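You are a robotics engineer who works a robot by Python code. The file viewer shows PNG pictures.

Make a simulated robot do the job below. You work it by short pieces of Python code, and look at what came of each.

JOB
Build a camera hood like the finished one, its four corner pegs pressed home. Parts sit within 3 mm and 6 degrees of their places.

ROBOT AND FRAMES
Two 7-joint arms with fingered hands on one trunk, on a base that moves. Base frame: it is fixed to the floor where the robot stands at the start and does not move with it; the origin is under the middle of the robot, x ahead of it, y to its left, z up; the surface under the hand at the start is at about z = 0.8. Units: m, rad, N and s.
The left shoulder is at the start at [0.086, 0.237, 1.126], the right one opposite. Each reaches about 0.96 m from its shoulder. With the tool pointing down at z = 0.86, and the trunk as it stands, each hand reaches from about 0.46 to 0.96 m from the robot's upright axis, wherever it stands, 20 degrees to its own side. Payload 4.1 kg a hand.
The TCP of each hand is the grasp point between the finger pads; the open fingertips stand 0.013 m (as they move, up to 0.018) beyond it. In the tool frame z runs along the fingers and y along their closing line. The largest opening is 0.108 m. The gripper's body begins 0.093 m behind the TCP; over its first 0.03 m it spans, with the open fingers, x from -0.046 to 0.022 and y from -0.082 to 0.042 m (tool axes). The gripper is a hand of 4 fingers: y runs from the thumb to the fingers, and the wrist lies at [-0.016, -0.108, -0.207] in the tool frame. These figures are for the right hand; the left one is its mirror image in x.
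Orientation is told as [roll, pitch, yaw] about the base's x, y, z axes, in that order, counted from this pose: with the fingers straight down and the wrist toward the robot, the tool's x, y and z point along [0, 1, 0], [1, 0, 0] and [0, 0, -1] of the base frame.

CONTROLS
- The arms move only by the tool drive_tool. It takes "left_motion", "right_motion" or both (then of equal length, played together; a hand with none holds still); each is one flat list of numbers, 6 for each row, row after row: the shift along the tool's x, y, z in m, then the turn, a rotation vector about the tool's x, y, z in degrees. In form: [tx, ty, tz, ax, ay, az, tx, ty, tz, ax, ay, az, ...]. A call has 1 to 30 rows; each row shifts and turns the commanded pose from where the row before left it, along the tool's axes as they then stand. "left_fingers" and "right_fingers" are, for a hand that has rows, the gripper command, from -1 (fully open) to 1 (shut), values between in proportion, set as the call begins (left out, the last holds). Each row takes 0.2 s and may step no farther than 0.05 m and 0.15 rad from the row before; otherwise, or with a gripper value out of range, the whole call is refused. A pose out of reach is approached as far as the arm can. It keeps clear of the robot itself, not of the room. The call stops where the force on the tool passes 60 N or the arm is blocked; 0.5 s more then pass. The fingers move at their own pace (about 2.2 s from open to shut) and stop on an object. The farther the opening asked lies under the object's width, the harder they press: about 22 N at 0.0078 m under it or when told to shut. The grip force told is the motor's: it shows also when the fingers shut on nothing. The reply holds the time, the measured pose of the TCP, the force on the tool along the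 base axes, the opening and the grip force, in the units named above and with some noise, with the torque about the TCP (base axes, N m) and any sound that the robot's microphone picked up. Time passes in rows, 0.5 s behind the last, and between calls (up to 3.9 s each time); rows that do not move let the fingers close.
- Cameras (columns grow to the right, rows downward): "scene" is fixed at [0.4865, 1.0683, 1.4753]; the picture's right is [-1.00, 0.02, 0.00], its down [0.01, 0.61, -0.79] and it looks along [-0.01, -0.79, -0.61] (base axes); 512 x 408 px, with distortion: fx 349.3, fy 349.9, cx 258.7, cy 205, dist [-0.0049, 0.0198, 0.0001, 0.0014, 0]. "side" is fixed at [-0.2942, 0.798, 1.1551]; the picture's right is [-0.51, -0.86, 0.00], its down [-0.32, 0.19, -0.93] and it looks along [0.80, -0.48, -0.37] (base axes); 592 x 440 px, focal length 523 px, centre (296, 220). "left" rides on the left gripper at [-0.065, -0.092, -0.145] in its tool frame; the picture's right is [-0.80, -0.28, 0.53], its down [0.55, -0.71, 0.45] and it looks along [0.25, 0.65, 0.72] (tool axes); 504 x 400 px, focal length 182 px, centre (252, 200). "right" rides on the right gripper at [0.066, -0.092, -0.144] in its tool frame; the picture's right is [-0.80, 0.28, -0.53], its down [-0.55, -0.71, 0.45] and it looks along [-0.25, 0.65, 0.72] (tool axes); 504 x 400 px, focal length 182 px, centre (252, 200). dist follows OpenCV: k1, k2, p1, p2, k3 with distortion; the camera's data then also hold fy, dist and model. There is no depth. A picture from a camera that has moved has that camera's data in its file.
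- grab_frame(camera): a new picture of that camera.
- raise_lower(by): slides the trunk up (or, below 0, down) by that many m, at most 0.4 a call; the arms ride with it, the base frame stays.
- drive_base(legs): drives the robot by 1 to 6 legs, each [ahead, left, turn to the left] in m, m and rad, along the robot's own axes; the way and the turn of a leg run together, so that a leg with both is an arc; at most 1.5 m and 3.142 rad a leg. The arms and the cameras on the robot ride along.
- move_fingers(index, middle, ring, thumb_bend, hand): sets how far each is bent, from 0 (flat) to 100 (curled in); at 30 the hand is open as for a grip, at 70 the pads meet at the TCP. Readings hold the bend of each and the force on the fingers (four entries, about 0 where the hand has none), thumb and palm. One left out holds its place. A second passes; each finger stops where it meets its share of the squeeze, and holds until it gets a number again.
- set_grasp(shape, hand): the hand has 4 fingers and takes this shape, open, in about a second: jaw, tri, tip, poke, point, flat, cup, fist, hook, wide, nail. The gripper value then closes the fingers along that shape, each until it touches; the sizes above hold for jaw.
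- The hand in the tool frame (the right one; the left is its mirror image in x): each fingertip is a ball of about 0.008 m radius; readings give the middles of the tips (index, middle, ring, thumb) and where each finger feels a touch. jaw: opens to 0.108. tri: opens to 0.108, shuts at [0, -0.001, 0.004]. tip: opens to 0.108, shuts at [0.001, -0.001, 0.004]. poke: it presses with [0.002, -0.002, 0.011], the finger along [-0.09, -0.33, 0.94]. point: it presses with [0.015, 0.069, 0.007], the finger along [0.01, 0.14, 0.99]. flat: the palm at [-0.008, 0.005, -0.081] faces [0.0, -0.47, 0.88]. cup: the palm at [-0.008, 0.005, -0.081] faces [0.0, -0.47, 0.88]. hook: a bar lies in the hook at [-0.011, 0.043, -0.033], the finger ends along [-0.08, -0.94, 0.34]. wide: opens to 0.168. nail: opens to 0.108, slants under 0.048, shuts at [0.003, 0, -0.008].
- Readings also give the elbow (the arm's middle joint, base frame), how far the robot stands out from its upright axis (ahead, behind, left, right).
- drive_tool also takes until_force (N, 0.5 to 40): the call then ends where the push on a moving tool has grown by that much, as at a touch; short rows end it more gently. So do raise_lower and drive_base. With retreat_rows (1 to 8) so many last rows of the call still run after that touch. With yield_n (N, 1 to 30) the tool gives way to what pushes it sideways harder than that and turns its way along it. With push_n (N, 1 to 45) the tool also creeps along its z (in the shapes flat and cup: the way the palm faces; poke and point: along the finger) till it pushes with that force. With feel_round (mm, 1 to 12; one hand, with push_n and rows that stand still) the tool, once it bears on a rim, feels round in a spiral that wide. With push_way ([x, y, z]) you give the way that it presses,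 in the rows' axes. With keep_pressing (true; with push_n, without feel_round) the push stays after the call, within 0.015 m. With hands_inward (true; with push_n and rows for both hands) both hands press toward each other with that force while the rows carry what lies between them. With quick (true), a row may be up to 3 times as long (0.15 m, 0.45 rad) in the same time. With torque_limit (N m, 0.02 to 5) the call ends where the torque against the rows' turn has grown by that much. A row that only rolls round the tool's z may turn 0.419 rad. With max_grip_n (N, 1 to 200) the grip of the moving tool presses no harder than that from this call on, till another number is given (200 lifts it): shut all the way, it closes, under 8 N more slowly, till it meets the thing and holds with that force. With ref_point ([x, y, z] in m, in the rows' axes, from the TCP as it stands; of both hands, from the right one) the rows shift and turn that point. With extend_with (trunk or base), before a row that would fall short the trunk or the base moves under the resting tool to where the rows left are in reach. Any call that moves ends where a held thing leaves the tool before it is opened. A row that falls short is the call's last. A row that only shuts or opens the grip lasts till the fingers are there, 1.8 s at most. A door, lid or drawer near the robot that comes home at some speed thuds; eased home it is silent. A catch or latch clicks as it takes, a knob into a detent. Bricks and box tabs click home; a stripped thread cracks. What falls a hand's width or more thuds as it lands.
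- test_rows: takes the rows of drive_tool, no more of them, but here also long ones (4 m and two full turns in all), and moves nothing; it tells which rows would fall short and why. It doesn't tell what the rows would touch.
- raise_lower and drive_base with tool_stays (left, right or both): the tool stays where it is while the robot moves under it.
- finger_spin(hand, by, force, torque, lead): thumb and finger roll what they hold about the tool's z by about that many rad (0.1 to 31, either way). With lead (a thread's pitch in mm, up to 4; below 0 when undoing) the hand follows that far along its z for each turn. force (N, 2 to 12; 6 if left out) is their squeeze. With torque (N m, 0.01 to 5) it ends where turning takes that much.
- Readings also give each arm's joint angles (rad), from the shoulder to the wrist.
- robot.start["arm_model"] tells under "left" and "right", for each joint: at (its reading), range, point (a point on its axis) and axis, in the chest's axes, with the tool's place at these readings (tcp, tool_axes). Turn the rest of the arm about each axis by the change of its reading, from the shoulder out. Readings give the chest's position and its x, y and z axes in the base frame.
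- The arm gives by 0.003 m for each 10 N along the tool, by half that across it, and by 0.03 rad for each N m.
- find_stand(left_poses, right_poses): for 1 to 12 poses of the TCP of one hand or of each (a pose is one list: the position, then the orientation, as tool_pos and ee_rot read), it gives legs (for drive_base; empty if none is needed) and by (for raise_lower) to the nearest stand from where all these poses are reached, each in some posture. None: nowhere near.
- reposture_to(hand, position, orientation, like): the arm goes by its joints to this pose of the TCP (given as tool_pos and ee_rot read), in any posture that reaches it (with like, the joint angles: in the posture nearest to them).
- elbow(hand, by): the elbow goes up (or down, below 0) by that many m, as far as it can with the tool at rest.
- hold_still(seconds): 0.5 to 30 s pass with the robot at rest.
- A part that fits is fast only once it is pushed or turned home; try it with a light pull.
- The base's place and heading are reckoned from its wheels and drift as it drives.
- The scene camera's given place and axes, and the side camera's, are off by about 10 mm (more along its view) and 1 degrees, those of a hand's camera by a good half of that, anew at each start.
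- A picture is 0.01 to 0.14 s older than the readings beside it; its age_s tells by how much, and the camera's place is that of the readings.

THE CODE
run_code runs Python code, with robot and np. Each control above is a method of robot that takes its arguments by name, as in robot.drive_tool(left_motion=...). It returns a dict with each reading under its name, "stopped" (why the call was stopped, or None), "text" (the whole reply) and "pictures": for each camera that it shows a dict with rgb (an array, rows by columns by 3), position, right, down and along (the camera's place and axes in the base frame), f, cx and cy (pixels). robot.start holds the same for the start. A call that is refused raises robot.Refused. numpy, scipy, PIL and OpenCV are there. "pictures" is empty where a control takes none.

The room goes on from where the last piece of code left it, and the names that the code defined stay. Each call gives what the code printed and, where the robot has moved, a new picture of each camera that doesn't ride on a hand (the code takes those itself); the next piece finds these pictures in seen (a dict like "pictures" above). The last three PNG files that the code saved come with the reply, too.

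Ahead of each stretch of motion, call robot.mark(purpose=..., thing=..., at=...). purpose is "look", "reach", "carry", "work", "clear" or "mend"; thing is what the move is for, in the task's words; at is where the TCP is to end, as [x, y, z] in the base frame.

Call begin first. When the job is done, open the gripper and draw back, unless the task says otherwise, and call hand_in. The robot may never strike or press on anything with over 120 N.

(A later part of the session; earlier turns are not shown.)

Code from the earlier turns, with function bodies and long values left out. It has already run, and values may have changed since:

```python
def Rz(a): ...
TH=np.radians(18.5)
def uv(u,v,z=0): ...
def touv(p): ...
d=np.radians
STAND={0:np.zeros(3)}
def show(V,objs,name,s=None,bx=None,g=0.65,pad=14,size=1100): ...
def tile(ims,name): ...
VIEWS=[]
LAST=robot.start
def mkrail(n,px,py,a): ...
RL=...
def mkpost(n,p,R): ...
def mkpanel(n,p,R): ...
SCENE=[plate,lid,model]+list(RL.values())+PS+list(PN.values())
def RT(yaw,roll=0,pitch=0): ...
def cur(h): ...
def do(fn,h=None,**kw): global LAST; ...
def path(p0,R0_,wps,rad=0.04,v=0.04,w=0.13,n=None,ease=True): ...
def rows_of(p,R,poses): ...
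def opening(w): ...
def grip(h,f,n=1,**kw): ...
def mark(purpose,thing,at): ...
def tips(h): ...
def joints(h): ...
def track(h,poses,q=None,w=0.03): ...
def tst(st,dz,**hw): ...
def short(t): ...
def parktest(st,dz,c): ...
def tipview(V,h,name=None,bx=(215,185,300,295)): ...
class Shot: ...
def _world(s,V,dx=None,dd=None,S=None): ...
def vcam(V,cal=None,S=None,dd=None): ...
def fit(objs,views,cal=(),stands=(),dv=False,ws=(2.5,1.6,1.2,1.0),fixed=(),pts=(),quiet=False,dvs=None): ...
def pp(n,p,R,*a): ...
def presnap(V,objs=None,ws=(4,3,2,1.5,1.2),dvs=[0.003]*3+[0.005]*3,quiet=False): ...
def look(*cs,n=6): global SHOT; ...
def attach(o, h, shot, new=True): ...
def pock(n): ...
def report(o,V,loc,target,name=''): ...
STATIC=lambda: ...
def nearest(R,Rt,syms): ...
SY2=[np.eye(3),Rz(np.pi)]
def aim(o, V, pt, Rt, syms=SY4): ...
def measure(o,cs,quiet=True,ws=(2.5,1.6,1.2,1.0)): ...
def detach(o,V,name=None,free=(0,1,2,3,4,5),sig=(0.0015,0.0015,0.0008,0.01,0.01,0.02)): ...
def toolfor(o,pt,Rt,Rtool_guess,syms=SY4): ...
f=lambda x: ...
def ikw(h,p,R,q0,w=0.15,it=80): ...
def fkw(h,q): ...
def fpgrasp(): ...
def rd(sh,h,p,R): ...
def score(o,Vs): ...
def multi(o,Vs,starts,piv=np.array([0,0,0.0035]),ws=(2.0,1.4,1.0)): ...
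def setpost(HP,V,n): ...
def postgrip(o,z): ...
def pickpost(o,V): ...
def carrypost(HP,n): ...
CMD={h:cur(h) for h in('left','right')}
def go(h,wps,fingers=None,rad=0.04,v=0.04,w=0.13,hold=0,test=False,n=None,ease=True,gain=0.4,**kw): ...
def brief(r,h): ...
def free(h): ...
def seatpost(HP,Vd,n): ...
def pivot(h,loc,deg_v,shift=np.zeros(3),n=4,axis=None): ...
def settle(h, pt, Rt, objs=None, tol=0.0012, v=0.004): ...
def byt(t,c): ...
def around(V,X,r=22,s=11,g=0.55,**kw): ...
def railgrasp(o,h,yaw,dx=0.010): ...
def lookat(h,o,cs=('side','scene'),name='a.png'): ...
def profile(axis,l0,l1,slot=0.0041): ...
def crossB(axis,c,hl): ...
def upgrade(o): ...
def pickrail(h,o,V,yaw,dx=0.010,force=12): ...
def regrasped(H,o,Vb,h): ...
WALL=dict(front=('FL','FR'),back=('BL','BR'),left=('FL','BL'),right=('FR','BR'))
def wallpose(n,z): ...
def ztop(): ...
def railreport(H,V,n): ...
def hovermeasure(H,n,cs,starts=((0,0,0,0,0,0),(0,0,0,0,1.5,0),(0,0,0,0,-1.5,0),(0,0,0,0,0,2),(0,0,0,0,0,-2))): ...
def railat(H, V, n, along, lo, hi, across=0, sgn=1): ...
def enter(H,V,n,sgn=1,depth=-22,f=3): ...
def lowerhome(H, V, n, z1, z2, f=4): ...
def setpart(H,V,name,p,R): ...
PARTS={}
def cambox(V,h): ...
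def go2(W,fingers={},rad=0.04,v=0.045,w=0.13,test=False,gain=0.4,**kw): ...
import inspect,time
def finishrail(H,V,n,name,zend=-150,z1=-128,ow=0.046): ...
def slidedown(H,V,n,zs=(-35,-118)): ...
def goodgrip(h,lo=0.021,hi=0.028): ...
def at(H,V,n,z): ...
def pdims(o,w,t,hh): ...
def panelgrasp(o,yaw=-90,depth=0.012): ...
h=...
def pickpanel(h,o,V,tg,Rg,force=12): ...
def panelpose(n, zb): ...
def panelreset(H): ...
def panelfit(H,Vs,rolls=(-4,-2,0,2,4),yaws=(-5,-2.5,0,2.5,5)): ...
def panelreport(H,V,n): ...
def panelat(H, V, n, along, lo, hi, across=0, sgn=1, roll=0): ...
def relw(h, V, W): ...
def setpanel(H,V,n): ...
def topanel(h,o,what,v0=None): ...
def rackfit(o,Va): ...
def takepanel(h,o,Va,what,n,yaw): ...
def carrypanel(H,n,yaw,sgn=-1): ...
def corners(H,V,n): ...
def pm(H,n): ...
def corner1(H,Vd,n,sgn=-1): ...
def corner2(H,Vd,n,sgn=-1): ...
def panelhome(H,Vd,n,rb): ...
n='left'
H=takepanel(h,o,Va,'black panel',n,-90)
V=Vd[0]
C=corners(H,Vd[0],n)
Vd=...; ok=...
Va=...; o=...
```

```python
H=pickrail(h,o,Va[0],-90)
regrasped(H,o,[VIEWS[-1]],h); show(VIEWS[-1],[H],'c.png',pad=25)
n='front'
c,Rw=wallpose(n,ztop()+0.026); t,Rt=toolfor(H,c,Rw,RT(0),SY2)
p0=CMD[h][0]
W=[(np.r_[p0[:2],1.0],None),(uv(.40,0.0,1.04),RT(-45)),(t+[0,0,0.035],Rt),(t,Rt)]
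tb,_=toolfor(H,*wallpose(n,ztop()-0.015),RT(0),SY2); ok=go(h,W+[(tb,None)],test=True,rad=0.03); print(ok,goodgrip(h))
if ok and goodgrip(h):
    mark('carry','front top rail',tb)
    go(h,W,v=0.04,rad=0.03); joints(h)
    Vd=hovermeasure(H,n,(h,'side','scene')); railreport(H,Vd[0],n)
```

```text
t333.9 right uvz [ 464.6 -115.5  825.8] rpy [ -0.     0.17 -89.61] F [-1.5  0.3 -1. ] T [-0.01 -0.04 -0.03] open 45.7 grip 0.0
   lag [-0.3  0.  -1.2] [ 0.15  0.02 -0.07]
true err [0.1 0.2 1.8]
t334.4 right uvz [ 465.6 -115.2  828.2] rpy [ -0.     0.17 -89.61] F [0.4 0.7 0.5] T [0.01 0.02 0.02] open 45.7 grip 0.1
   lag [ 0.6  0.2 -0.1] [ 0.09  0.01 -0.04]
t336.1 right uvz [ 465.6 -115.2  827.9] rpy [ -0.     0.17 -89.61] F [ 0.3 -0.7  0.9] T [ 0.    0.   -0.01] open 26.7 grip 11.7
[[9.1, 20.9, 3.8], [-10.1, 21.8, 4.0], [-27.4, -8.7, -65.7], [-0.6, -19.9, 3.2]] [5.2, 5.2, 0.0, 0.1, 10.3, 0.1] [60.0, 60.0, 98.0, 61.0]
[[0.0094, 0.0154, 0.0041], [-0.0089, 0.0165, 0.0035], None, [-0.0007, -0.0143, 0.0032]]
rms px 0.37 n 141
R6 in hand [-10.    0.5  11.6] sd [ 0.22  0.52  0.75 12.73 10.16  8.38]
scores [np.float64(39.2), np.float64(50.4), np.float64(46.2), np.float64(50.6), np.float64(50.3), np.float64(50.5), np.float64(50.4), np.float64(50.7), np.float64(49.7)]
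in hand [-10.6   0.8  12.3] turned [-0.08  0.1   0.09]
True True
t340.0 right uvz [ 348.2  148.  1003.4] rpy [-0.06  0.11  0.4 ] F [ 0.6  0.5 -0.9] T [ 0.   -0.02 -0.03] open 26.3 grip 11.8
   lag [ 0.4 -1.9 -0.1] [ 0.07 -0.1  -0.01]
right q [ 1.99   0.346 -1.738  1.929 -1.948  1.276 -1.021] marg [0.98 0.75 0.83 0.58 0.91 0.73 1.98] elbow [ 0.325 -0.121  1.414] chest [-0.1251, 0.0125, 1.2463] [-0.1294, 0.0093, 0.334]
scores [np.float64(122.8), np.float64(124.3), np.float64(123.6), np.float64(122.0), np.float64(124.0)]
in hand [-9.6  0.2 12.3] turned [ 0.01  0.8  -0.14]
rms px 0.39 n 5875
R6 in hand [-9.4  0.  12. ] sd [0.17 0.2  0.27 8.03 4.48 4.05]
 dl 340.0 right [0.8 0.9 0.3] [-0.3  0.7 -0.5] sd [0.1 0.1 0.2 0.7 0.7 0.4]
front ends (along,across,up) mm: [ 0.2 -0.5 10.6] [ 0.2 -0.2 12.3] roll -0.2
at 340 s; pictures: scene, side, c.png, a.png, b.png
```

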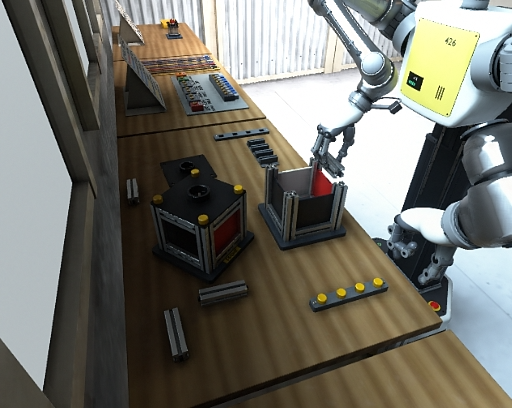

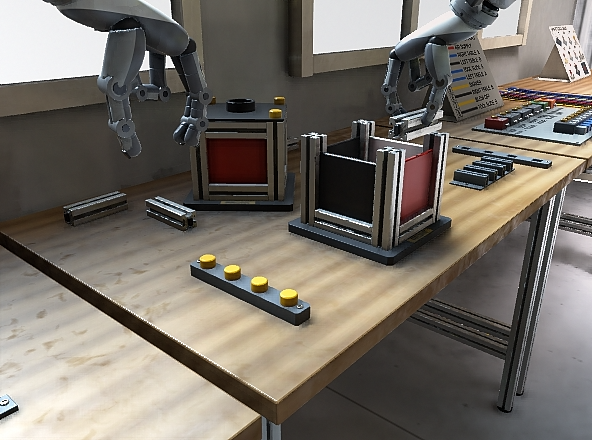

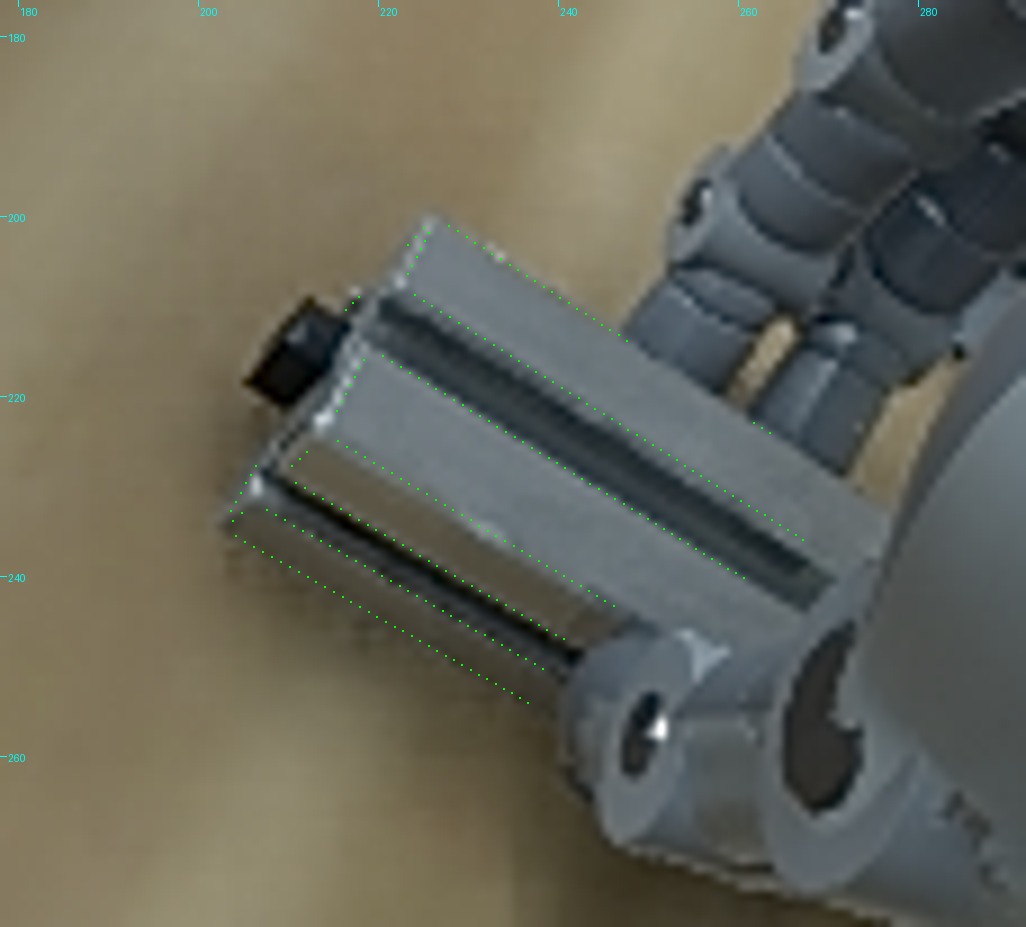

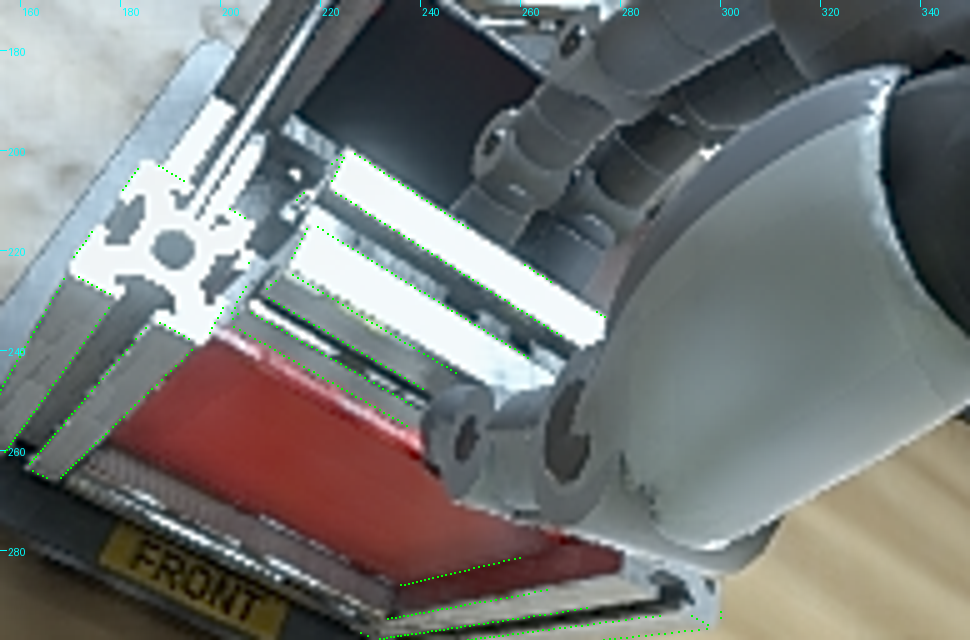

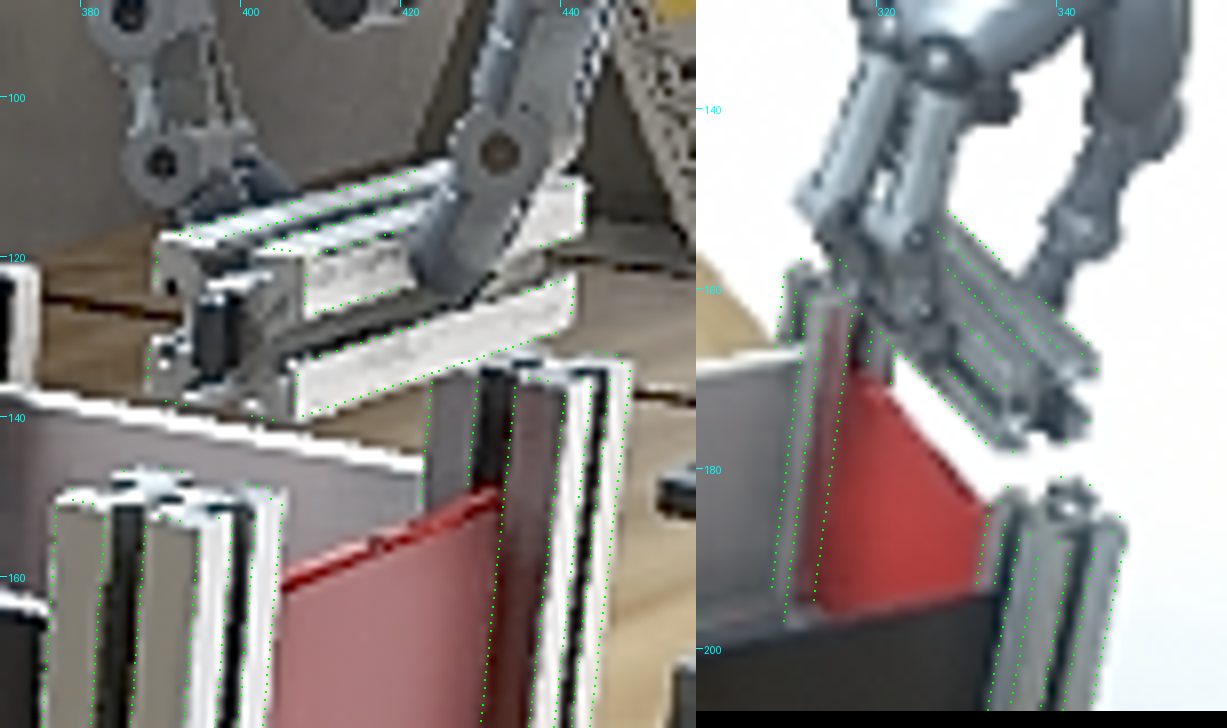

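```python
def paneltop(n,Vd):
    x=PARTS[n+'_p']; x.free=[0,1,2,5]; x.sig=(0.0012,0.0012,0.0003,0.01,0.01,0.01)
    fit([x],Vd,fixed=[y for y in SCENE if y is not x],ws=(1.4,1),quiet=True)
    c,Rw=wallpose(n,ztop())
    if (Rz(-TH)@Rw)[0,0]+(Rz(-TH)@Rw)[1,0]<0: Rw=Rw@Rz(np.pi)
    R=nearest(Rw,x.R,SY2); E=np.array([Rw.T@(x.p+R@[s*0.061,0,0]-c-Rw@[s*0.061,0,0])*1000 for s in(-1,1)]); print('panel top ends',np.round(E,1).tolist()); return E
paneltop(n,Vd)
r=enter(H,Vd[0],n,depth=-18); print(r['stopped'])
Vd=hovermeasure(H,n,(h,'side','scene'),starts=None); railreport(H,Vd[0],n); tips(h); E=paneltop(n,Vd)
```

```text
panel top ends [[-0.0, -0.3, -25.0], [-0.0, -0.3, -25.0]]
t343.3 right uvz [348.4 148.  974.7] rpy [-0.74  0.23  0.17] F [ 0.2  0.  -0.3] T [-0.01 -0.03 -0.02] open 26.1 grip 12.0
   lag [ 0.5 -0.   0.9] [ 0.19 -0.09 -0.06]
None
rms px 0.40 n 5791
R6 in hand [-9.2  0.1 12.6] sd [0.2  0.24 0.28 8.75 5.74 5.25]
 dl 343.3 right [-0.2 -0.3 -0.7] [-0.1  0.1  2. ] sd [0.1 0.1 0.2 0.6 0.7 0.4]
front ends (along,across,up) mm: [ -1.   -0.4 -19.5] [ -1.    1.2 -17.9] roll 0.8
[[9.9, 20.9, 3.2], [-9.2, 20.7, 3.8], [-27.3, -5.0, -71.5], [-0.6, -19.9, 3.2]] [5.1, 5.3, 0.0, 0.1, 10.3, 0.1] [60.0, 60.0, 100.0, 61.0]
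panel top ends [[0.0, -0.0, -25.0], [-0.0, 0.0, -25.0]]
at 343 s; pictures: scene, side, a.png, b.png
```

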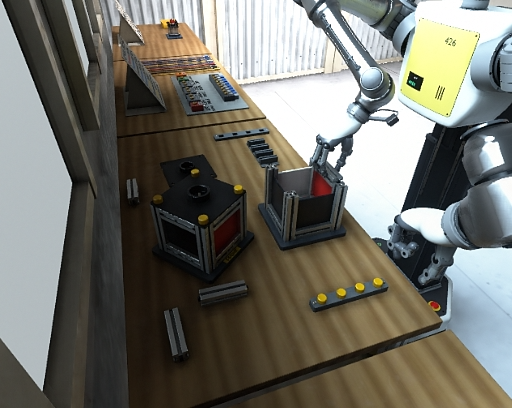

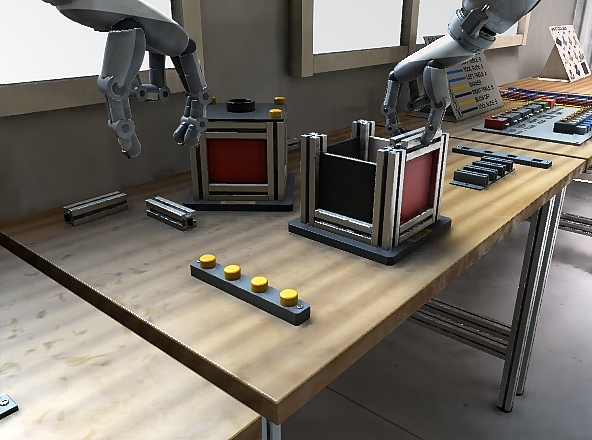

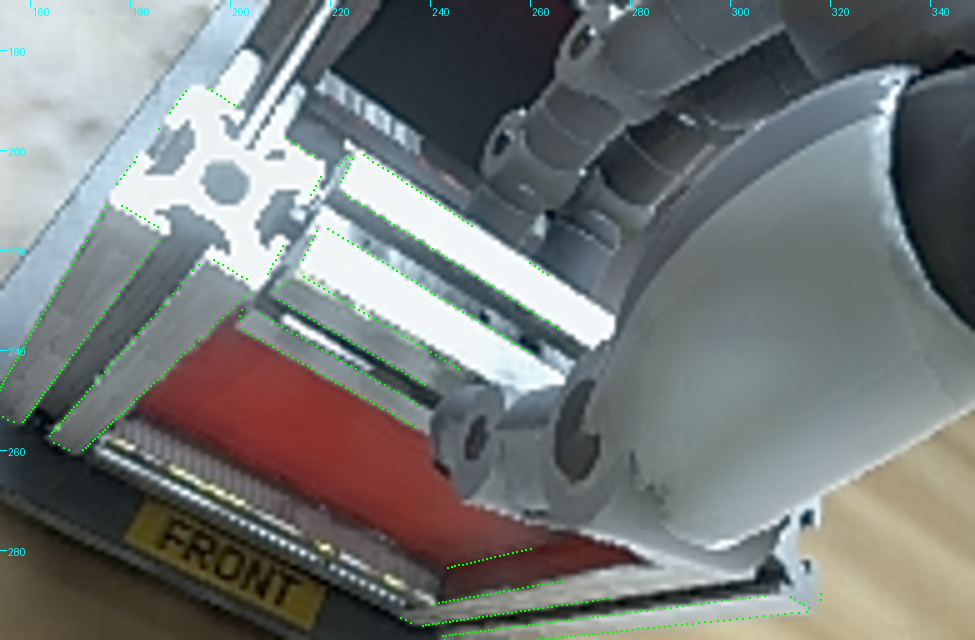

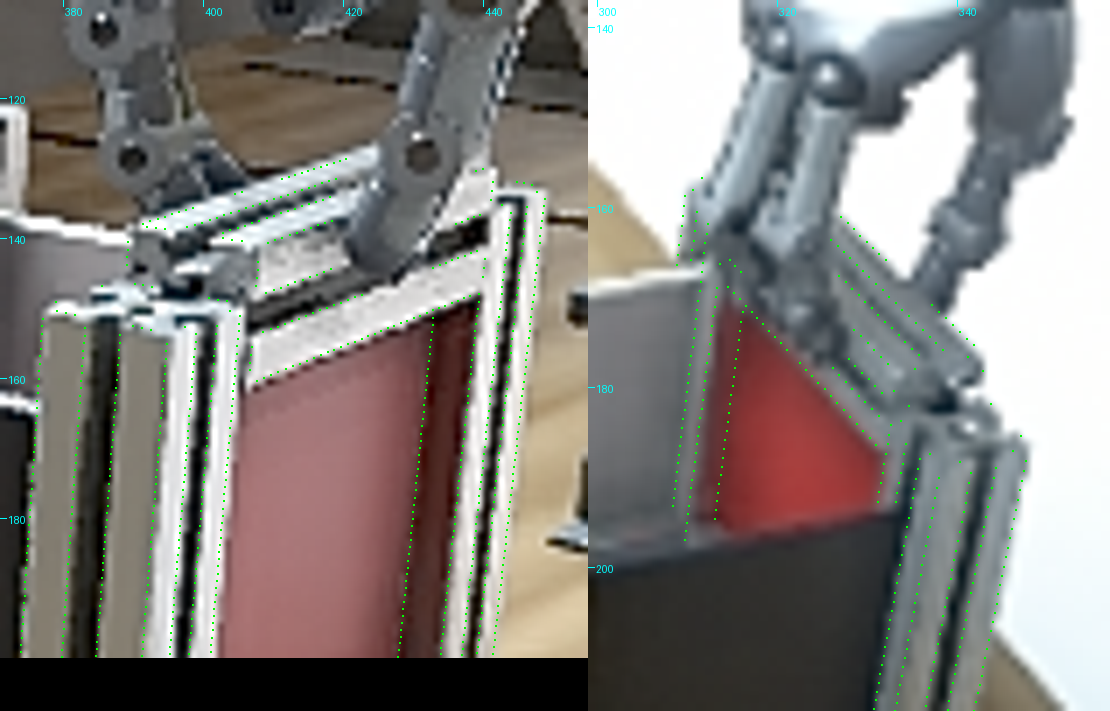

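```python
def tophome(H,Vd,n,name,across=0,ow=0.046):
    h=H.hand; V=Vd[0]
    r=go(h,relw(h,V,[railat(H,V,n,0,z,z,across=across) for z in(-22,-34)]),v=0.003,w=0.02,rad=0.001,until_force=4); print(r['stopped'])
    Vd=hovermeasure(H,n,(h,'side','scene'),starts=None); railreport(H,Vd[0],n); tips(h)
    p,R=H.world(Vd[0]); dz=(p[2]-ztop()+0.015)*1000; print('top over the post tops',round(dz,1)); return Vd,dz
Vd,dz=tophome(H,Vd,n,'front top rail',across=-0.2)
```

```text
t345.5 right uvz [348.2 150.6 961.5] rpy [-1.89 -0.06 -0.63] F [0.  0.  0.1] T [ 0.03 -0.02  0.03] open 26.5 grip 11.6
   > stopped in row 8 (right hand): the force on the tool changed by as much as was asked; the commanded pose now lies on the row's line, as far along as the tool got
   lag [-0.5  1.5  0. ] [-0.2   0.44  0.  ]
stopped in row 8 (right hand): the force on the tool changed by as much as was asked; the commanded pose now lies on the row's line, as far along as the tool got
rms px 0.38 n 5877
R6 in hand [-9.1  0.  12.7] sd [0.28 0.21 0.28 8.88 6.08 4.67]
 dl 345.5 right [ 0.4 -1.2 -0.3] [ 1.2 -0.9  2.2] sd [0.1 0.1 0.2 0.6 0.6 0.4]
front ends (along,across,up) mm: [  0.6  -0.3 -32. ] [  0.6   0.4 -30.9] roll 1.0
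[[9.9, 20.9, 3.2], [-9.2, 20.7, 3.8], [-27.3, -5.0, -71.5], [-0.6, -21.6, 3.1]] [5.1, 5.1, 0.0, 0.0, 10.0, 0.1] [60.0, 60.0, 100.0, 61.0]
top over the post tops -1.4
at 345 s; pictures: scene, side, a.png, b.png
```

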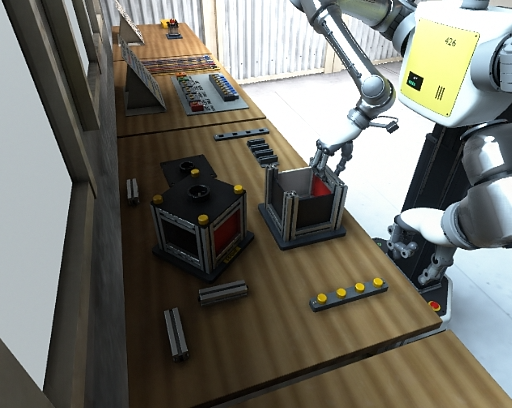

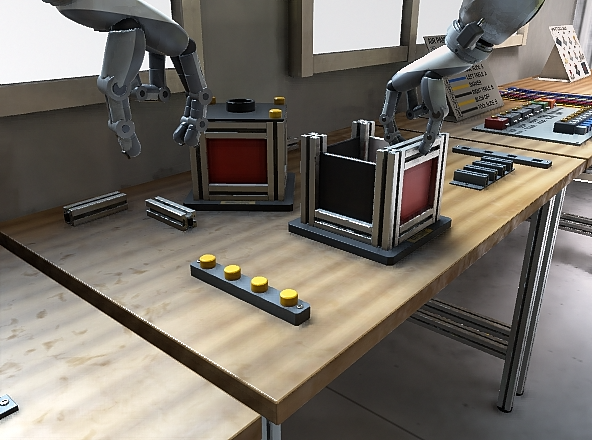

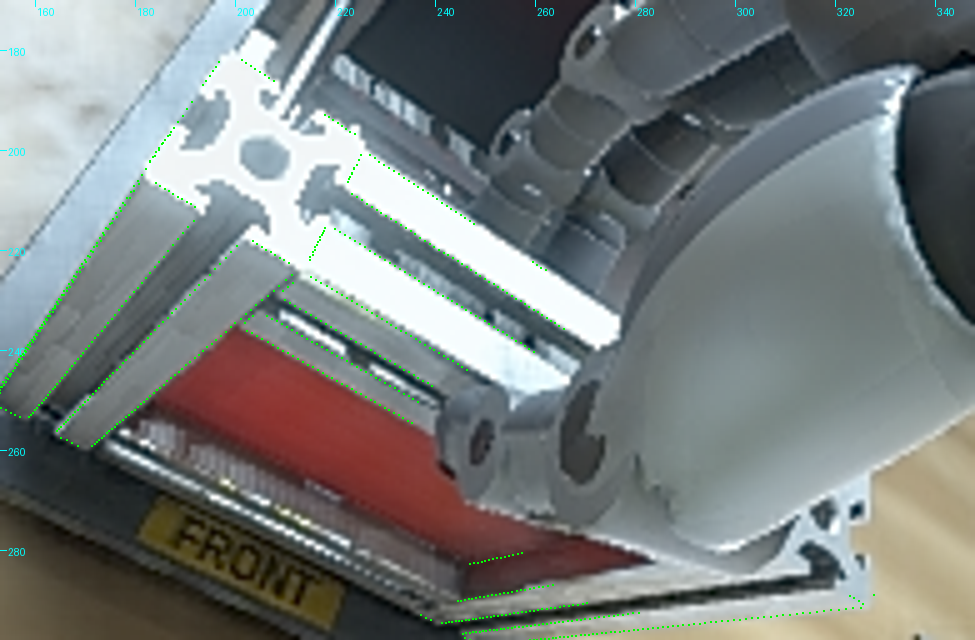

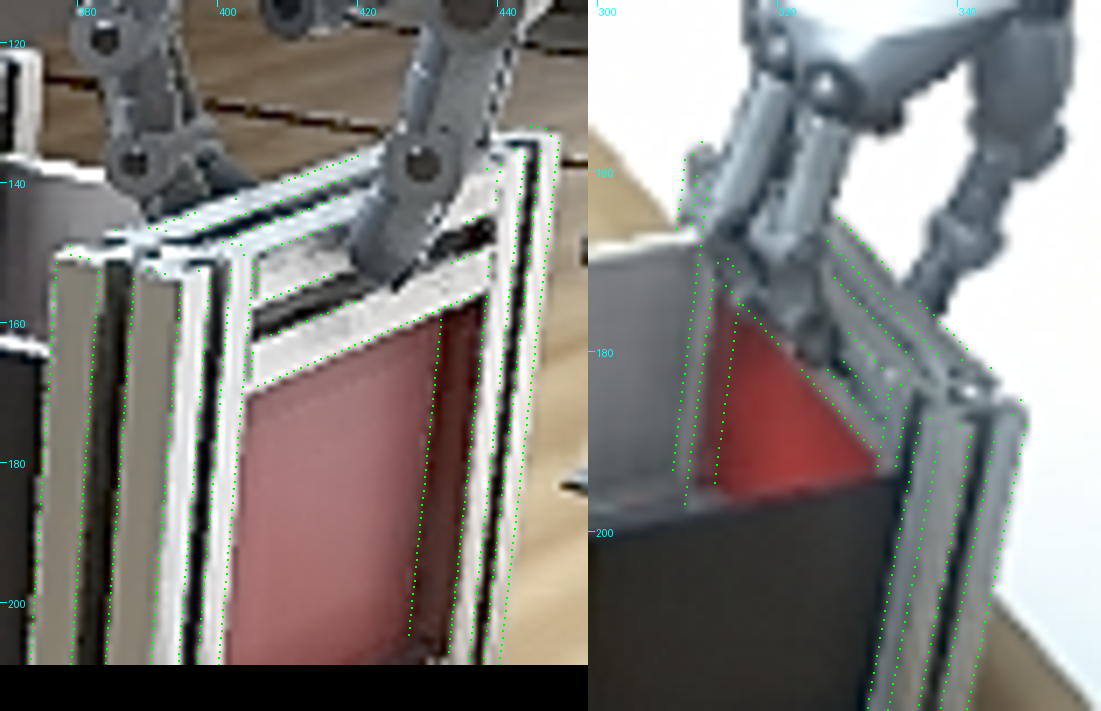

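```python
mark('clear','front top rail',CMD[h][0]+[0,0,0.08]); grip(h,opening(0.046)); tips(h); print(free(h))
PARTS['front_t']=setpart(H,Vd[0],'Rfront_t',*wallpose(n,ztop()-0.016))
print(LAST['robot x, y, heading'],touv(np.r_[LAST['robot x, y, heading'][:2],0]),STAND)
st=(-0.12,0.05,0.6)
R3w=[(.55,.42,1.03,-90),(.697,.3405,.95,-92),(.697,.3405,.827,-92)]
R1w=[(.6,.48,1.03,-30),(.827,.403,.95,2),(.827,.403,.827,2)]
R8w=[(.35,.15,1.05,0),(.55,-.1,1.05,0),(.8,-.14,.92,0),(.889,-.14,.86,0),(.889,-.14,.827,0)]
for dz in(0,-0.08,-0.15):
    print(dz,'R3',tst(st,dz,left=R3w)[:300]); print(dz,'R1',tst(st,dz,left=R1w)[:300]); print(dz,'R8',tst(st,dz,right=R8w)[:300])
```

```text
t347.0 right uvz [348.  150.8 961.6] rpy [-1.89 -0.06 -0.63] F [-0.2  0.6  0.8] T [ 0.02 -0.02 -0.02] open 45.5 grip 0.2
[[9.6, 31.1, 3.9], [-8.6, 29.9, 3.8], [-26.9, -6.7, -59.5], [-2.4, -31.0, 2.8]] [0.0, 0.0, 0.0, 0.0, 0.0, 0.0] [53.0, 53.0, 95.0, 53.0]
True
[-0.1294, 0.0093, 0.334] [-0.1198  0.0499  0.    ] {0: array([0., 0., 0.]), 1: array([0.0004, 0.0026, 0.0039])}
0 R3 left hand would fall short: row 2, 3 (row 2: the arm is stretched; short by 0.061 m and 0.0 rad; no clear posture reaches the last pose from here; it does with the base 0.1 m ahead and 0.0 to the left and the trunk moved by -0.15; with extend_with the robot looks for a place from which the rows are 
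0 R1 left hand would fall short: row 2, 3 (row 2: the arm is stretched; short by 0.047 m and 0.105 rad; no clear posture reaches the last pose from here; it does with the base 0.1 m ahead and 0.0 to the left and the trunk moved by -0.15; with extend_with the robot looks for a place from which the rows ar
0 R8 right hand would fall short: row 3, 4, 5 (row 3: joint 7 at its end (1 is at the shoulder); short by 0.017 m and 0.0 rad; no clear posture reaches the last pose from here; it does with the base 0.2 m ahead and 0.0 to the left; with extend_with the robot looks for a place from which the rows are in r
-0.08 R3 left hand would fall short: row 2, 3 (row 2: the arm is stretched; short by 0.05 m and 0.0 rad; no clear posture reaches the last pose from here; it does with the base 0.1 m ahead and 0.0 to the left and the trunk moved by -0.15; with extend_with the robot looks for a place from which the rows are i
-0.08 R1 left hand would fall short: row 2, 3 (row 2: the arm is stretched; short by 0.039 m and 0.087 rad; no clear posture reaches the last pose from here; it does with the base 0.1 m ahead and 0.0 to the left; with extend_with the robot looks for a place from which the rows are in reach)
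-0.08 R8 right hand would fall short: row 3, 4, 5 (row 3: joint 7 at its end (1 is at the shoulder); short by 0.005 m and 0.0 rad; no clear posture reaches the last pose from here; it does with the base 0.2 m ahead and 0.0 to the left; with extend_with the robot looks for a place from which the rows are in r
-0.15 R3 left hand would fall short: row 2, 3 (row 2: the arm is stretched; short by 0.055 m and 0.0 rad; no clear posture reaches the last pose from here; it does with the base 0.1 m ahead and 0.0 to the left; it does with the tool turned by [0.454, -0.244, 0.0] rad about the base axes; with extend_with the
-0.15 R1 left hand would fall short: row 2, 3 (row 2: the arm is stretched; short by 0.042 m and 0.087 rad; no clear posture reaches the last pose from here; it does with the base 0.1 m ahead and 0.0 to the left; with extend_with the robot looks for a place from which the rows are in reach)
-0.15 R8 right hand would fall short: row 3, 4, 5 (row 3: joint 7 at its end (1 is at the shoulder); short by 0.007 m and 0.0 rad; no clear posture reaches the last pose from here; it does with the base 0.2 m ahead and 0.0 to the left; with extend_with the robot looks for a place from which the rows are in r
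at 347 s; pictures: scene, side
```

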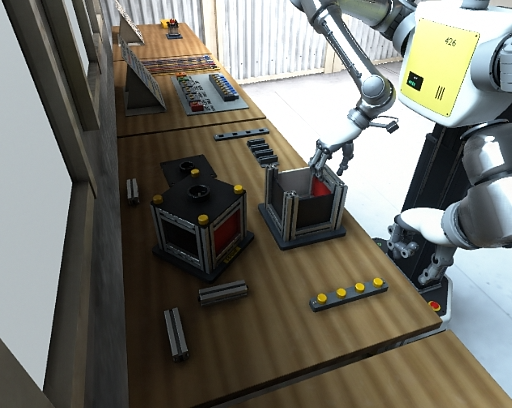

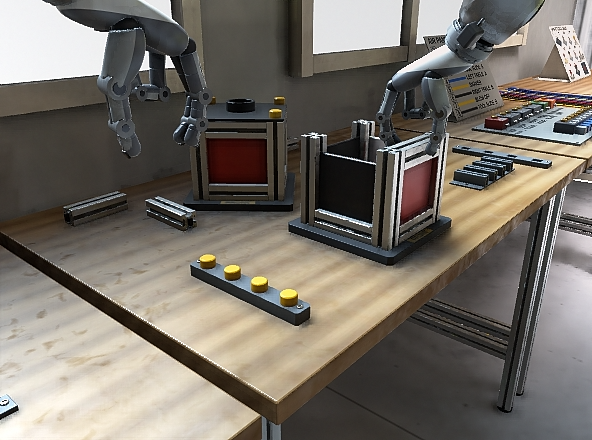

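```python
def trk(st,dz,h,wps,q=None):
    u,v,hd=st; Rb=Rz(TH+d(hd)); b=uv(u,v); x_,y_,h_=LAST['robot x, y, heading']
    T=[(Rz(h_)@Rb.T@(uv(*w[:3])-b)+[x_,y_,-dz],Rz(h_)@Rb.T@RT(*w[3:])) for w in wps]
    back=lambda p:touv(Rb@Rz(h_).T@(p-[x_,y_,-dz])+b)
    out=[]
    for i in range(len(T)):
        q_,e,m,el,wr=track(h,T[:i+1],q); out.append((e,m,back(el),q_))
    return out
SEQ={'L1':('left',[(.6,.48,1.03,-30),(.827,.403,.93,2),(.827,.403,.827,2),(.8,.42,.93,2),(.53,.3,1.04,0),(.49,.13,1.04,0),(.49,.13,.962,0)]),
 'L3':('left',[(.55,.42,1.03,-90),(.697,.3405,.93,-92),(.697,.3405,.827,-92),(.68,.36,.93,-92),(.5,.33,1.04,-90),(.41,.21,1.04,-90),(.41,.21,.962,-90),(.41,.21,1.04,-90),(.41,.07,1.04,-90),(.41,.07,.962,-90)]),
 'R8':('right',[(.45,0,1.05,0),(.6,-.12,1.03,0),(.8,-.14,.92,0),(.889,-.14,.86,0),(.889,-.14,.827,0),(.8,-.14,.92,0),(.5,-.05,1.04,0),(.49,.15,1.04,0),(.49,.15,.962,0)]),
 'R8b':('right',[(.45,0,1.05,0),(.8,-.14,.92,0),(.55,-.1,1.04,-45),(.43,.07,1.04,-90),(.43,.07,.962,-90)]),
 'lid':('right',[(.45,0,1.05,0),(.694,-.25,.93,-20),(.694,-.25,.82,-20),(.66,-.24,.95,-20),(.42,-.02,1.04,-25),(.419,.14,1.04,-25),(.419,.14,.985,-25)]),
 'pegs':('left',[(.493,.431,.95,-45),(.493,.431,.825,-45),(.49,.3,1.05,-45),(.489,.07,1.05,-45),(.489,.07,.975,-45),(.489,.07,1.05,-45),(.343,.431,1.0,-60),(.343,.431,.825,-60),(.343,.431,1.0,-60),(.349,.21,1.05,-60),(.349,.21,.975,-60),(.349,.21,1.05,-60),(.349,.07,1.05,-60),(.349,.07,.975,-60)])}
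for st in[(-0.05,0.14,10),(-0.03,0.10,5),(-0.02,0.05,0.6),(0.0,0.10,0.6),(0.0,0.05,0.6)]:
  for dz in(0,-0.08,-0.15):
    s=''
    for k,(hh,w) in SEQ.items():
        O=trk(st,dz,hh,w); s+=' %s e%.0f m%.2f el%.2f |'%(k,max(x[0] for x in O)*1000,min(x[1] for x in O),min(x[2][2] for x in O))
    print(st,dz,s)
```

```text
(-0.05, 0.14, 10) 0  L1 e31 m0.30 el1.14 | L3 e23 m0.28 el1.06 | R8 e567 m0.00 el1.13 | R8b e0 m0.00 el1.30 | lid e0 m0.07 el1.30 | pegs e32 m0.00 el1.22 |
(-0.05, 0.14, 10) -0.08  L1 e1101 m0.00 el0.84 | L3 e1266 m0.00 el1.10 | R8 e123 m0.00 el1.09 | R8b e0 m0.16 el1.26 | lid e0 m0.10 el1.26 | pegs e38 m0.00 el1.20 |
(-0.05, 0.14, 10) -0.15  L1 e0 m0.32 el1.10 | L3 e0 m0.30 el1.09 | R8 e65 m0.00 el1.08 | R8b e0 m0.23 el1.21 | lid e0 m0.17 el1.22 | pegs e38 m0.00 el1.17 |
(-0.03, 0.1, 5) 0  L1 e0 m0.16 el1.17 | L3 e0 m0.12 el1.16 | R8 e387 m0.00 el1.12 | R8b e0 m0.16 el1.31 | lid e0 m0.13 el1.29 | pegs e122 m0.00 el1.23 |
(-0.03, 0.1, 5) -0.08  L1 e0 m0.14 el1.15 | L3 e0 m0.12 el1.14 | R8 e64 m0.00 el1.10 | R8b e0 m0.20 el1.26 | lid e0 m0.16 el1.26 | pegs e137 m0.00 el1.21 |
(-0.03, 0.1, 5) -0.15  L1 e0 m0.16 el1.13 | L3 e0 m0.14 el1.11 | R8 e16 m0.00 el1.09 | R8b e0 m0.27 el1.21 | lid e0 m0.22 el1.21 | pegs e138 m0.00 el1.18 |
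(-0.02, 0.05, 0.6) 0  L1 e0 m0.02 el1.18 | L3 e0 m0.03 el1.18 | R8 e298 m0.00 el1.12 | R8b e0 m0.26 el1.29 | lid e0 m0.26 el1.28 | pegs e206 m0.00 el1.25 |
(-0.02, 0.05, 0.6) -0.08  L1 e0 m0.01 el1.16 | L3 e0 m0.03 el1.15 | R8 e65 m0.00 el1.09 | R8b e0 m0.30 el1.25 | lid e0 m0.27 el1.25 | pegs e209 m0.00 el1.23 |
(-0.02, 0.05, 0.6) -0.15  L1 e0 m0.01 el1.13 | L3 e0 m0.06 el1.12 | R8 e6 m0.00 el1.08 | R8b e0 m0.21 el1.20 | lid e0 m0.33 el1.21 | pegs e190 m0.00 el1.19 |
(0.0, 0.1, 0.6) 0  L1 e0 m0.00 el1.18 | L3 e24 m0.00 el1.18 | R8 e71 m0.00 el1.14 | R8b e0 m0.13 el1.32 | lid e0 m0.11 el1.30 | pegs e245 m0.00 el1.23 |
(0.0, 0.1, 0.6) -0.08  L1 e7 m0.00 el1.16 | L3 e24 m0.00 el1.15 | R8 e4 m0.00 el1.12 | R8b e0 m0.17 el1.26 | lid e0 m0.14 el1.26 | pegs e246 m0.00 el1.22 |
(0.0, 0.1, 0.6) -0.15  L1 e0 m0.02 el1.13 | L3 e13 m0.00 el1.12 | R8 e0 m0.07 el1.10 | R8b e0 m0.25 el1.22 | lid e0 m0.20 el1.21 | pegs e229 m0.00 el1.18 |
(0.0, 0.05, 0.6) 0  L1 e18 m0.00 el1.19 | L3 e19 m0.00 el1.18 | R8 e69 m0.00 el1.12 | R8b e0 m0.21 el1.31 | lid e0 m0.21 el1.29 | pegs e258 m0.00 el1.24 |
(0.0, 0.05, 0.6) -0.08  L1 e26 m0.00 el1.16 | L3 e20 m0.00 el1.15 | R8 e0 m0.10 el1.12 | R8b e0 m0.24 el1.26 | lid e0 m0.23 el1.25 | pegs e258 m0.00 el1.21 |
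(0.0, 0.05, 0.6) -0.15  L1 e27 m0.00 el1.13 | L3 e5 m0.00 el1.12 | R8 e0 m0.18 el1.10 | R8b e0 m0.22 el1.21 | lid e0 m0.29 el1.21 | pegs e227 m0.00 el1.19 |
at 347 s; pictures: none, as the robot has not moved
```

```python
def trk(st,dz,h,wps,q=None):
    u,v,hd=st; Rb=Rz(TH+d(hd)); b=uv(u,v); x_,y_,h_=LAST['robot x, y, heading']
    T=[(Rz(h_)@Rb.T@(uv(*w[:3])-b)+[x_,y_,-dz],Rz(h_)@Rb.T@RT(*w[3:])) for w in wps]
    return track(h,T,q)
SEQ={'R1':('left',[(.6,.48,1.03,-30),(.827,.403,.93,2),(.827,.403,.827,2)]),
 'R3':('left',[(.55,.42,1.03,-90),(.697,.3405,.93,-92),(.697,.3405,.827,-92)]),
 'Lback':('left',[(.6,.48,1.03,-30),(.53,.3,1.04,0),(.49,.13,1.04,0),(.49,.13,.962,0)]),
 'Lleft':('left',[(.55,.42,1.03,-90),(.41,.21,1.04,-90),(.41,.21,.962,-90)]),
 'Lright':('left',[(.55,.42,1.03,-90),(.5,.15,1.04,-90),(.41,.07,1.04,-90),(.41,.07,.962,-90)]),
 'R8':('right',[(.5,0,1.05,0),(.6,-.12,1.03,0),(.8,-.14,.92,0),(.889,-.14,.86,0),(.889,-.14,.827,0)]),
 'Rback':('right',[(.5,0,1.05,0),(.49,.15,1.04,0),(.49,.15,.962,0)]),
 'Rright':('right',[(.5,0,1.05,0),(.55,-.1,1.04,-45),(.43,.07,1.04,-90),(.43,.07,.962,-90)]),
 'Rleft':('right',[(.5,0,1.05,0),(.55,-.1,1.04,-45),(.43,.07,1.04,-90),(.43,.21,1.04,-90),(.43,.21,.962,-90)]),
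 'lid':('right',[(.5,0,1.05,0),(.694,-.25,.93,-20),(.694,-.25,.82,-20),(.66,-.24,.95,-20),(.42,-.02,1.04,-25),(.419,.14,1.04,-25),(.419,.14,.985,-25)])}
import itertools
t0=time.time()
for u_,v_,hd,dz in itertools.product((-0.03,-0.01),(0.04,0.10),(0.6,6,12),(-0.15,)):
    s=''
    for k,(hh,w) in SEQ.items():
        O=trk((u_,v_,hd),dz,hh,w); s+=' %s %s'%(k,'%.2f'%O[2] if O[1]<1e-4 else 'X%.0f'%(O[1]*1000))
    print((u_,v_,hd),dz,s)
print(time.time()-t0)
```

```text
(-0.03, 0.04, 0.6) -0.15  R1 0.82 R3 0.56 Lback 0.02 Lleft 0.09 Lright 0.11 R8 X57 Rback 0.75 Rright 0.32 Rleft 0.20 lid 0.55
(-0.03, 0.04, 6) -0.15  R1 0.78 R3 0.59 Lback 0.10 Lleft 0.17 Lright 0.19 R8 0.10 Rback 0.68 Rright 0.34 Rleft 0.22 lid 0.53
(-0.03, 0.04, 12) -0.15  R1 0.58 R3 X0 Lback 0.18 Lleft 0.25 Lright 0.28 R8 0.25 Rback 0.59 Rright 0.35 Rleft 0.25 lid 0.51
(-0.03, 0.1, 0.6) -0.15  R1 0.82 R3 0.59 Lback 0.10 Lleft 0.08 Lright 0.17 R8 X90 Rback 0.61 Rright 0.36 Rleft 0.27 lid 0.55
(-0.03, 0.1, 6) -0.15  R1 0.77 R3 0.62 Lback 0.18 Lleft 0.15 Lright 0.25 R8 X8 Rback 0.53 Rright 0.37 Rleft 0.29 lid 0.48
(-0.03, 0.1, 12) -0.15  R1 0.73 R3 0.62 Lback 0.26 Lleft 0.24 Lright 0.34 R8 0.10 Rback 0.45 Rright 0.37 Rleft 0.31 lid 0.40
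(-0.01, 0.04, 0.6) -0.15  R1 0.84 R3 0.56 Lback X18 Lleft 0.03 Lright 0.04 R8 0.11 Rback 0.70 Rright 0.34 Rleft 0.22 lid 0.54
(-0.01, 0.04, 6) -0.15  R1 0.78 R3 0.58 Lback 0.04 Lleft 0.10 Lright 0.12 R8 0.26 Rback 0.63 Rright 0.36 Rleft 0.24 lid 0.52
(-0.01, 0.04, 12) -0.15  R1 0.76 R3 0.62 Lback 0.12 Lleft 0.18 Lright 0.21 R8 0.37 Rback 0.55 Rright 0.37 Rleft 0.27 lid 0.50
(-0.01, 0.1, 0.6) -0.15  R1 0.84 R3 0.60 Lback 0.05 Lleft 0.01 Lright 0.11 R8 X3 Rback 0.56 Rright 0.38 Rleft 0.29 lid 0.51
(-0.01, 0.1, 6) -0.15  R1 0.78 R3 0.61 Lback 0.12 Lleft 0.09 Lright 0.18 R8 0.12 Rback 0.48 Rright 0.39 Rleft 0.31 lid 0.44
(-0.01, 0.1, 12) -0.15  R1 0.74 R3 0.64 Lback 0.20 Lleft 0.17 Lright 0.28 R8 0.22 Rback 0.40 Rright 0.39 Rleft 0.33 lid 0.37
10.238259553909302
at 347 s; pictures: none, as the robot has not moved
```

```python
st2=(-0.022,0.085,13); dz2=-0.15
for k,(hh,w) in SEQ.items():
    O=trk(st2,dz2,hh,w); print(k,'%.2f'%O[2],round(O[1]*1000),np.round(O[0],2),tst(st2,dz2,**{hh:w})[:260])
```

```text
R1 0.75 0 [ 1.56  0.43 -1.81  0.79  1.6  -0.65  0.63] every row is in reach
R3 0.64 0 [ 1.47  0.45 -1.31  0.67  2.22 -1.37 -1.42] every row is in reach
Lback 0.23 0 [ 2.02  0.64 -1.75  2.28  1.08 -1.17  2.01] left hand would fall short: row 3, 4 (row 3: the arm would meet the other arm; short by 0.132 m and 0.0 rad; the last pose is in reach with the trunk moved by -0.3 m; with extend_with the robot looks for a place from which the rows are in reach)
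Lleft 0.23 0 [ 1.79  1.05 -1.52  2.28  2.08 -0.7  -0.39] left hand would fall short: row 2, 3 (row 2: the arm would meet the other arm; short by 0.07 m and 0.0 rad; the last pose is in reach with the trunk moved by 0.15 m; with extend_with the robot looks for a place from which the rows are in reach)
Lright 0.31 0 [ 2.    0.7  -1.66  2.2   1.93 -0.47 -0.06] left hand would fall short: row 3, 4 (row 3: the arm would meet the other arm; short by 0.111 m and 0.0 rad; the last pose is in reach with the trunk moved by 0.15 m; with extend_with the robot looks for a place from which the rows are in reach)
R8 0.20 0 [ 1.45  0.96 -1.85  0.76 -1.28  0.64 -2.8 ] every row is in reach
Rback 0.45 0 [ 2.14  0.8  -1.84  2.06 -1.76  1.23 -1.18] every row is in reach
Rright 0.38 0 [ 2.13  0.7  -1.97  1.91 -1.06  1.63 -0.04] every row is in reach
Rleft 0.31 0 [ 2.14  0.36 -1.92  1.51 -0.93  1.7  -0.09] every row is in reach
lid 0.41 0 [ 2.24  0.67 -1.79  2.1  -1.49  1.47 -0.73] every row is in reach
at 347 s; pictures: scene, side
```

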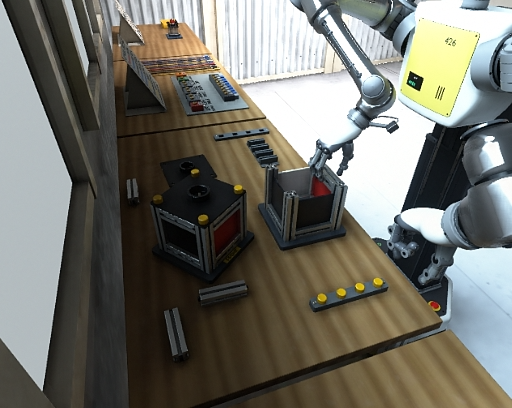

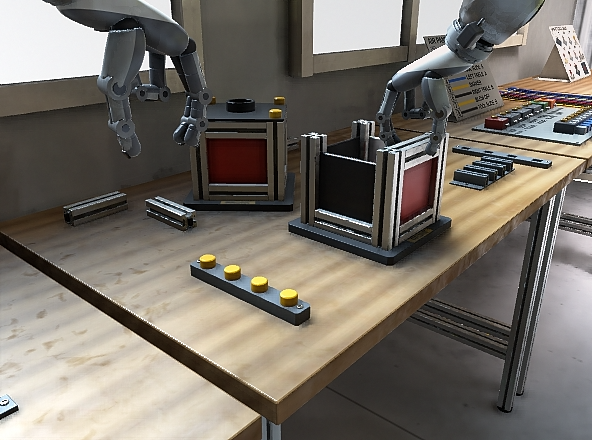

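```python
def restand(st,dz):
    x_,y_,h_=LAST['robot x, y, heading']; b1=np.array([x_,y_,0]); b2=uv(st[0],st[1],0); th=TH+d(st[2])-h_
    leg=Rz(-th/2)@Rz(-h_)@(b2-b1)
    pre=lambda p,R:(b1+Rz(-th)@(p-b2)-[0,0,dz],Rz(-th)@R)
    return [float(leg[0]),float(leg[1]),float(th)],pre
leg,pre=restand(st2,dz2); print(leg)
pl=pre(uv(.805,.405,.945),RT(2)); pr=pre(uv(.80,-.14,.95),RT(0)); print(touv(pl[0]),touv(pr[0]))
p0=CMD['right'][0]
W={'left':[(uv(.55,.45,1.09),RT(-60)),pl],'right':[(np.r_[p0[:2],1.04],None),(uv(.45,-.08,1.09),RT(-5)),pr]}
ok=go2(W,test=True,rad=0.04); print(ok)
if ok:
    mark('reach','back top rail',uv(.827,.403,.827))
    go2(W,rad=0.04,v=0.045); joints('left'); joints('right')
```

```text
[0.10124042496220222, 0.023266377567456215, 0.21577871437821378]
[0.7566 0.1854 1.095 ] [ 0.635  -0.3459  1.1   ]
True
t351.6 left uvz [ 755.5  185.2 1098.8] rpy [  0.23  -0.11 -10.14] F [ 0.5  0.  -0.2] T [-0.03  0.    0.04] open 44.5 grip 0.0
t351.6 right uvz [ 634.6 -343.1 1101. ] rpy [  0.06  -0.11 -12.32] F [-0.2  0.2 -0.2] T [ 0.01 -0.03 -0.02] open 45.6 grip 0.1
   lag left [-1.1 -0.2  3.8] [ 0.21 -0.15  0.22]
   lag right [-0.4  2.8  1. ] [ 0.03 -0.12  0.05]
left q [ 1.81   0.625 -1.923  1.115  1.676 -0.695  0.749] marg [1.16 1.03 0.64 1.08 1.19 1.31 2.25] elbow [0.329 0.353 1.375] chest [-0.1214, 0.0093, 1.2462] [-0.1294, 0.0093, 0.334]
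right q [ 1.754  1.272 -1.876  1.314 -1.55   0.813 -2.445] marg [1.21 1.29 0.69 1.2  1.31 1.19 0.56] elbow [ 0.216 -0.454  1.39 ] chest [-0.1214, 0.0093, 1.2462] [-0.1294, 0.0093, 0.334]
at 352 s; pictures: scene, side
```

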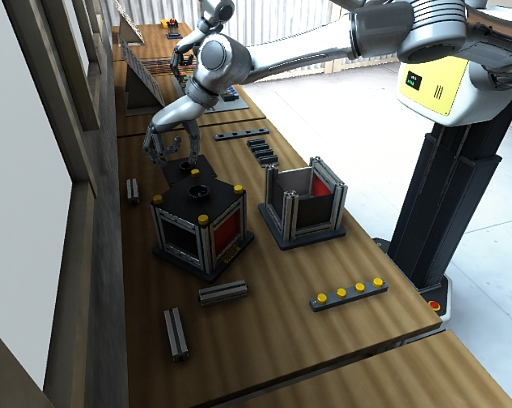

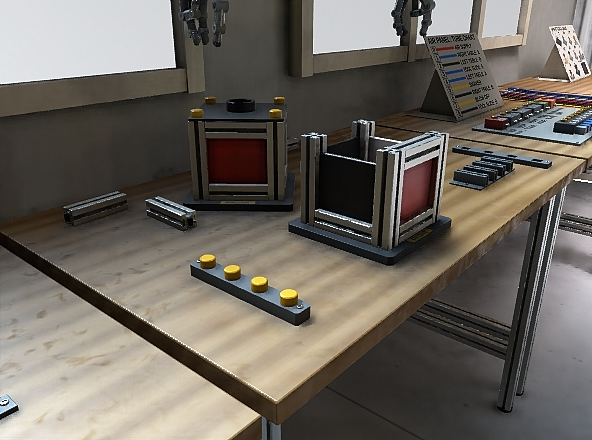

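```python
Vmod=look('left','right','side','scene'); presnap(Vmod[0],quiet=True); presnap(Vmod[1],quiet=True)
r=do('drive_base',None,legs=[leg]); print(r['stopped'],r['robot x, y, heading'],touv(np.r_[r['robot x, y, heading'][:2],0]),np.degrees(r['robot x, y, heading'][2]-TH))
K=2; STAND[2]=STAND[1].copy()
for hh in('left','right'): CMD[hh]=cur(hh); print(hh,touv(CMD[hh][0]))
V2=look('left','right','side','scene')
fx=[x for x in SCENE if not x.hand]
fit([],V2[:2],stands=[2],fixed=fx,ws=(6,5,4,3,2,1.5))
for hh in('left','right'): CMD[hh]=cur(hh); print(hh,touv(CMD[hh][0]))
tile([show(V2[0],SCENE,None,s=2,bx=(0,0,504,400)),show(V2[1],SCENE,None,s=2,bx=(0,0,504,400))],'a.png')
```

```text
None [-0.0436, 0.0778, 0.553] [-0.0167  0.0876  0.    ] 13.184566070734526
left [0.8078 0.4091 1.0972]
right [ 0.8063 -0.1329  1.1004]
rms px 0.69 n 1610
stand 2 [-0.9  2.5  0.7] sd [0.06 0.15 0.36]
left [0.8074 0.4082 1.0972]
right [ 0.8041 -0.1338  1.1004]
at 353 s; pictures: scene, side
```

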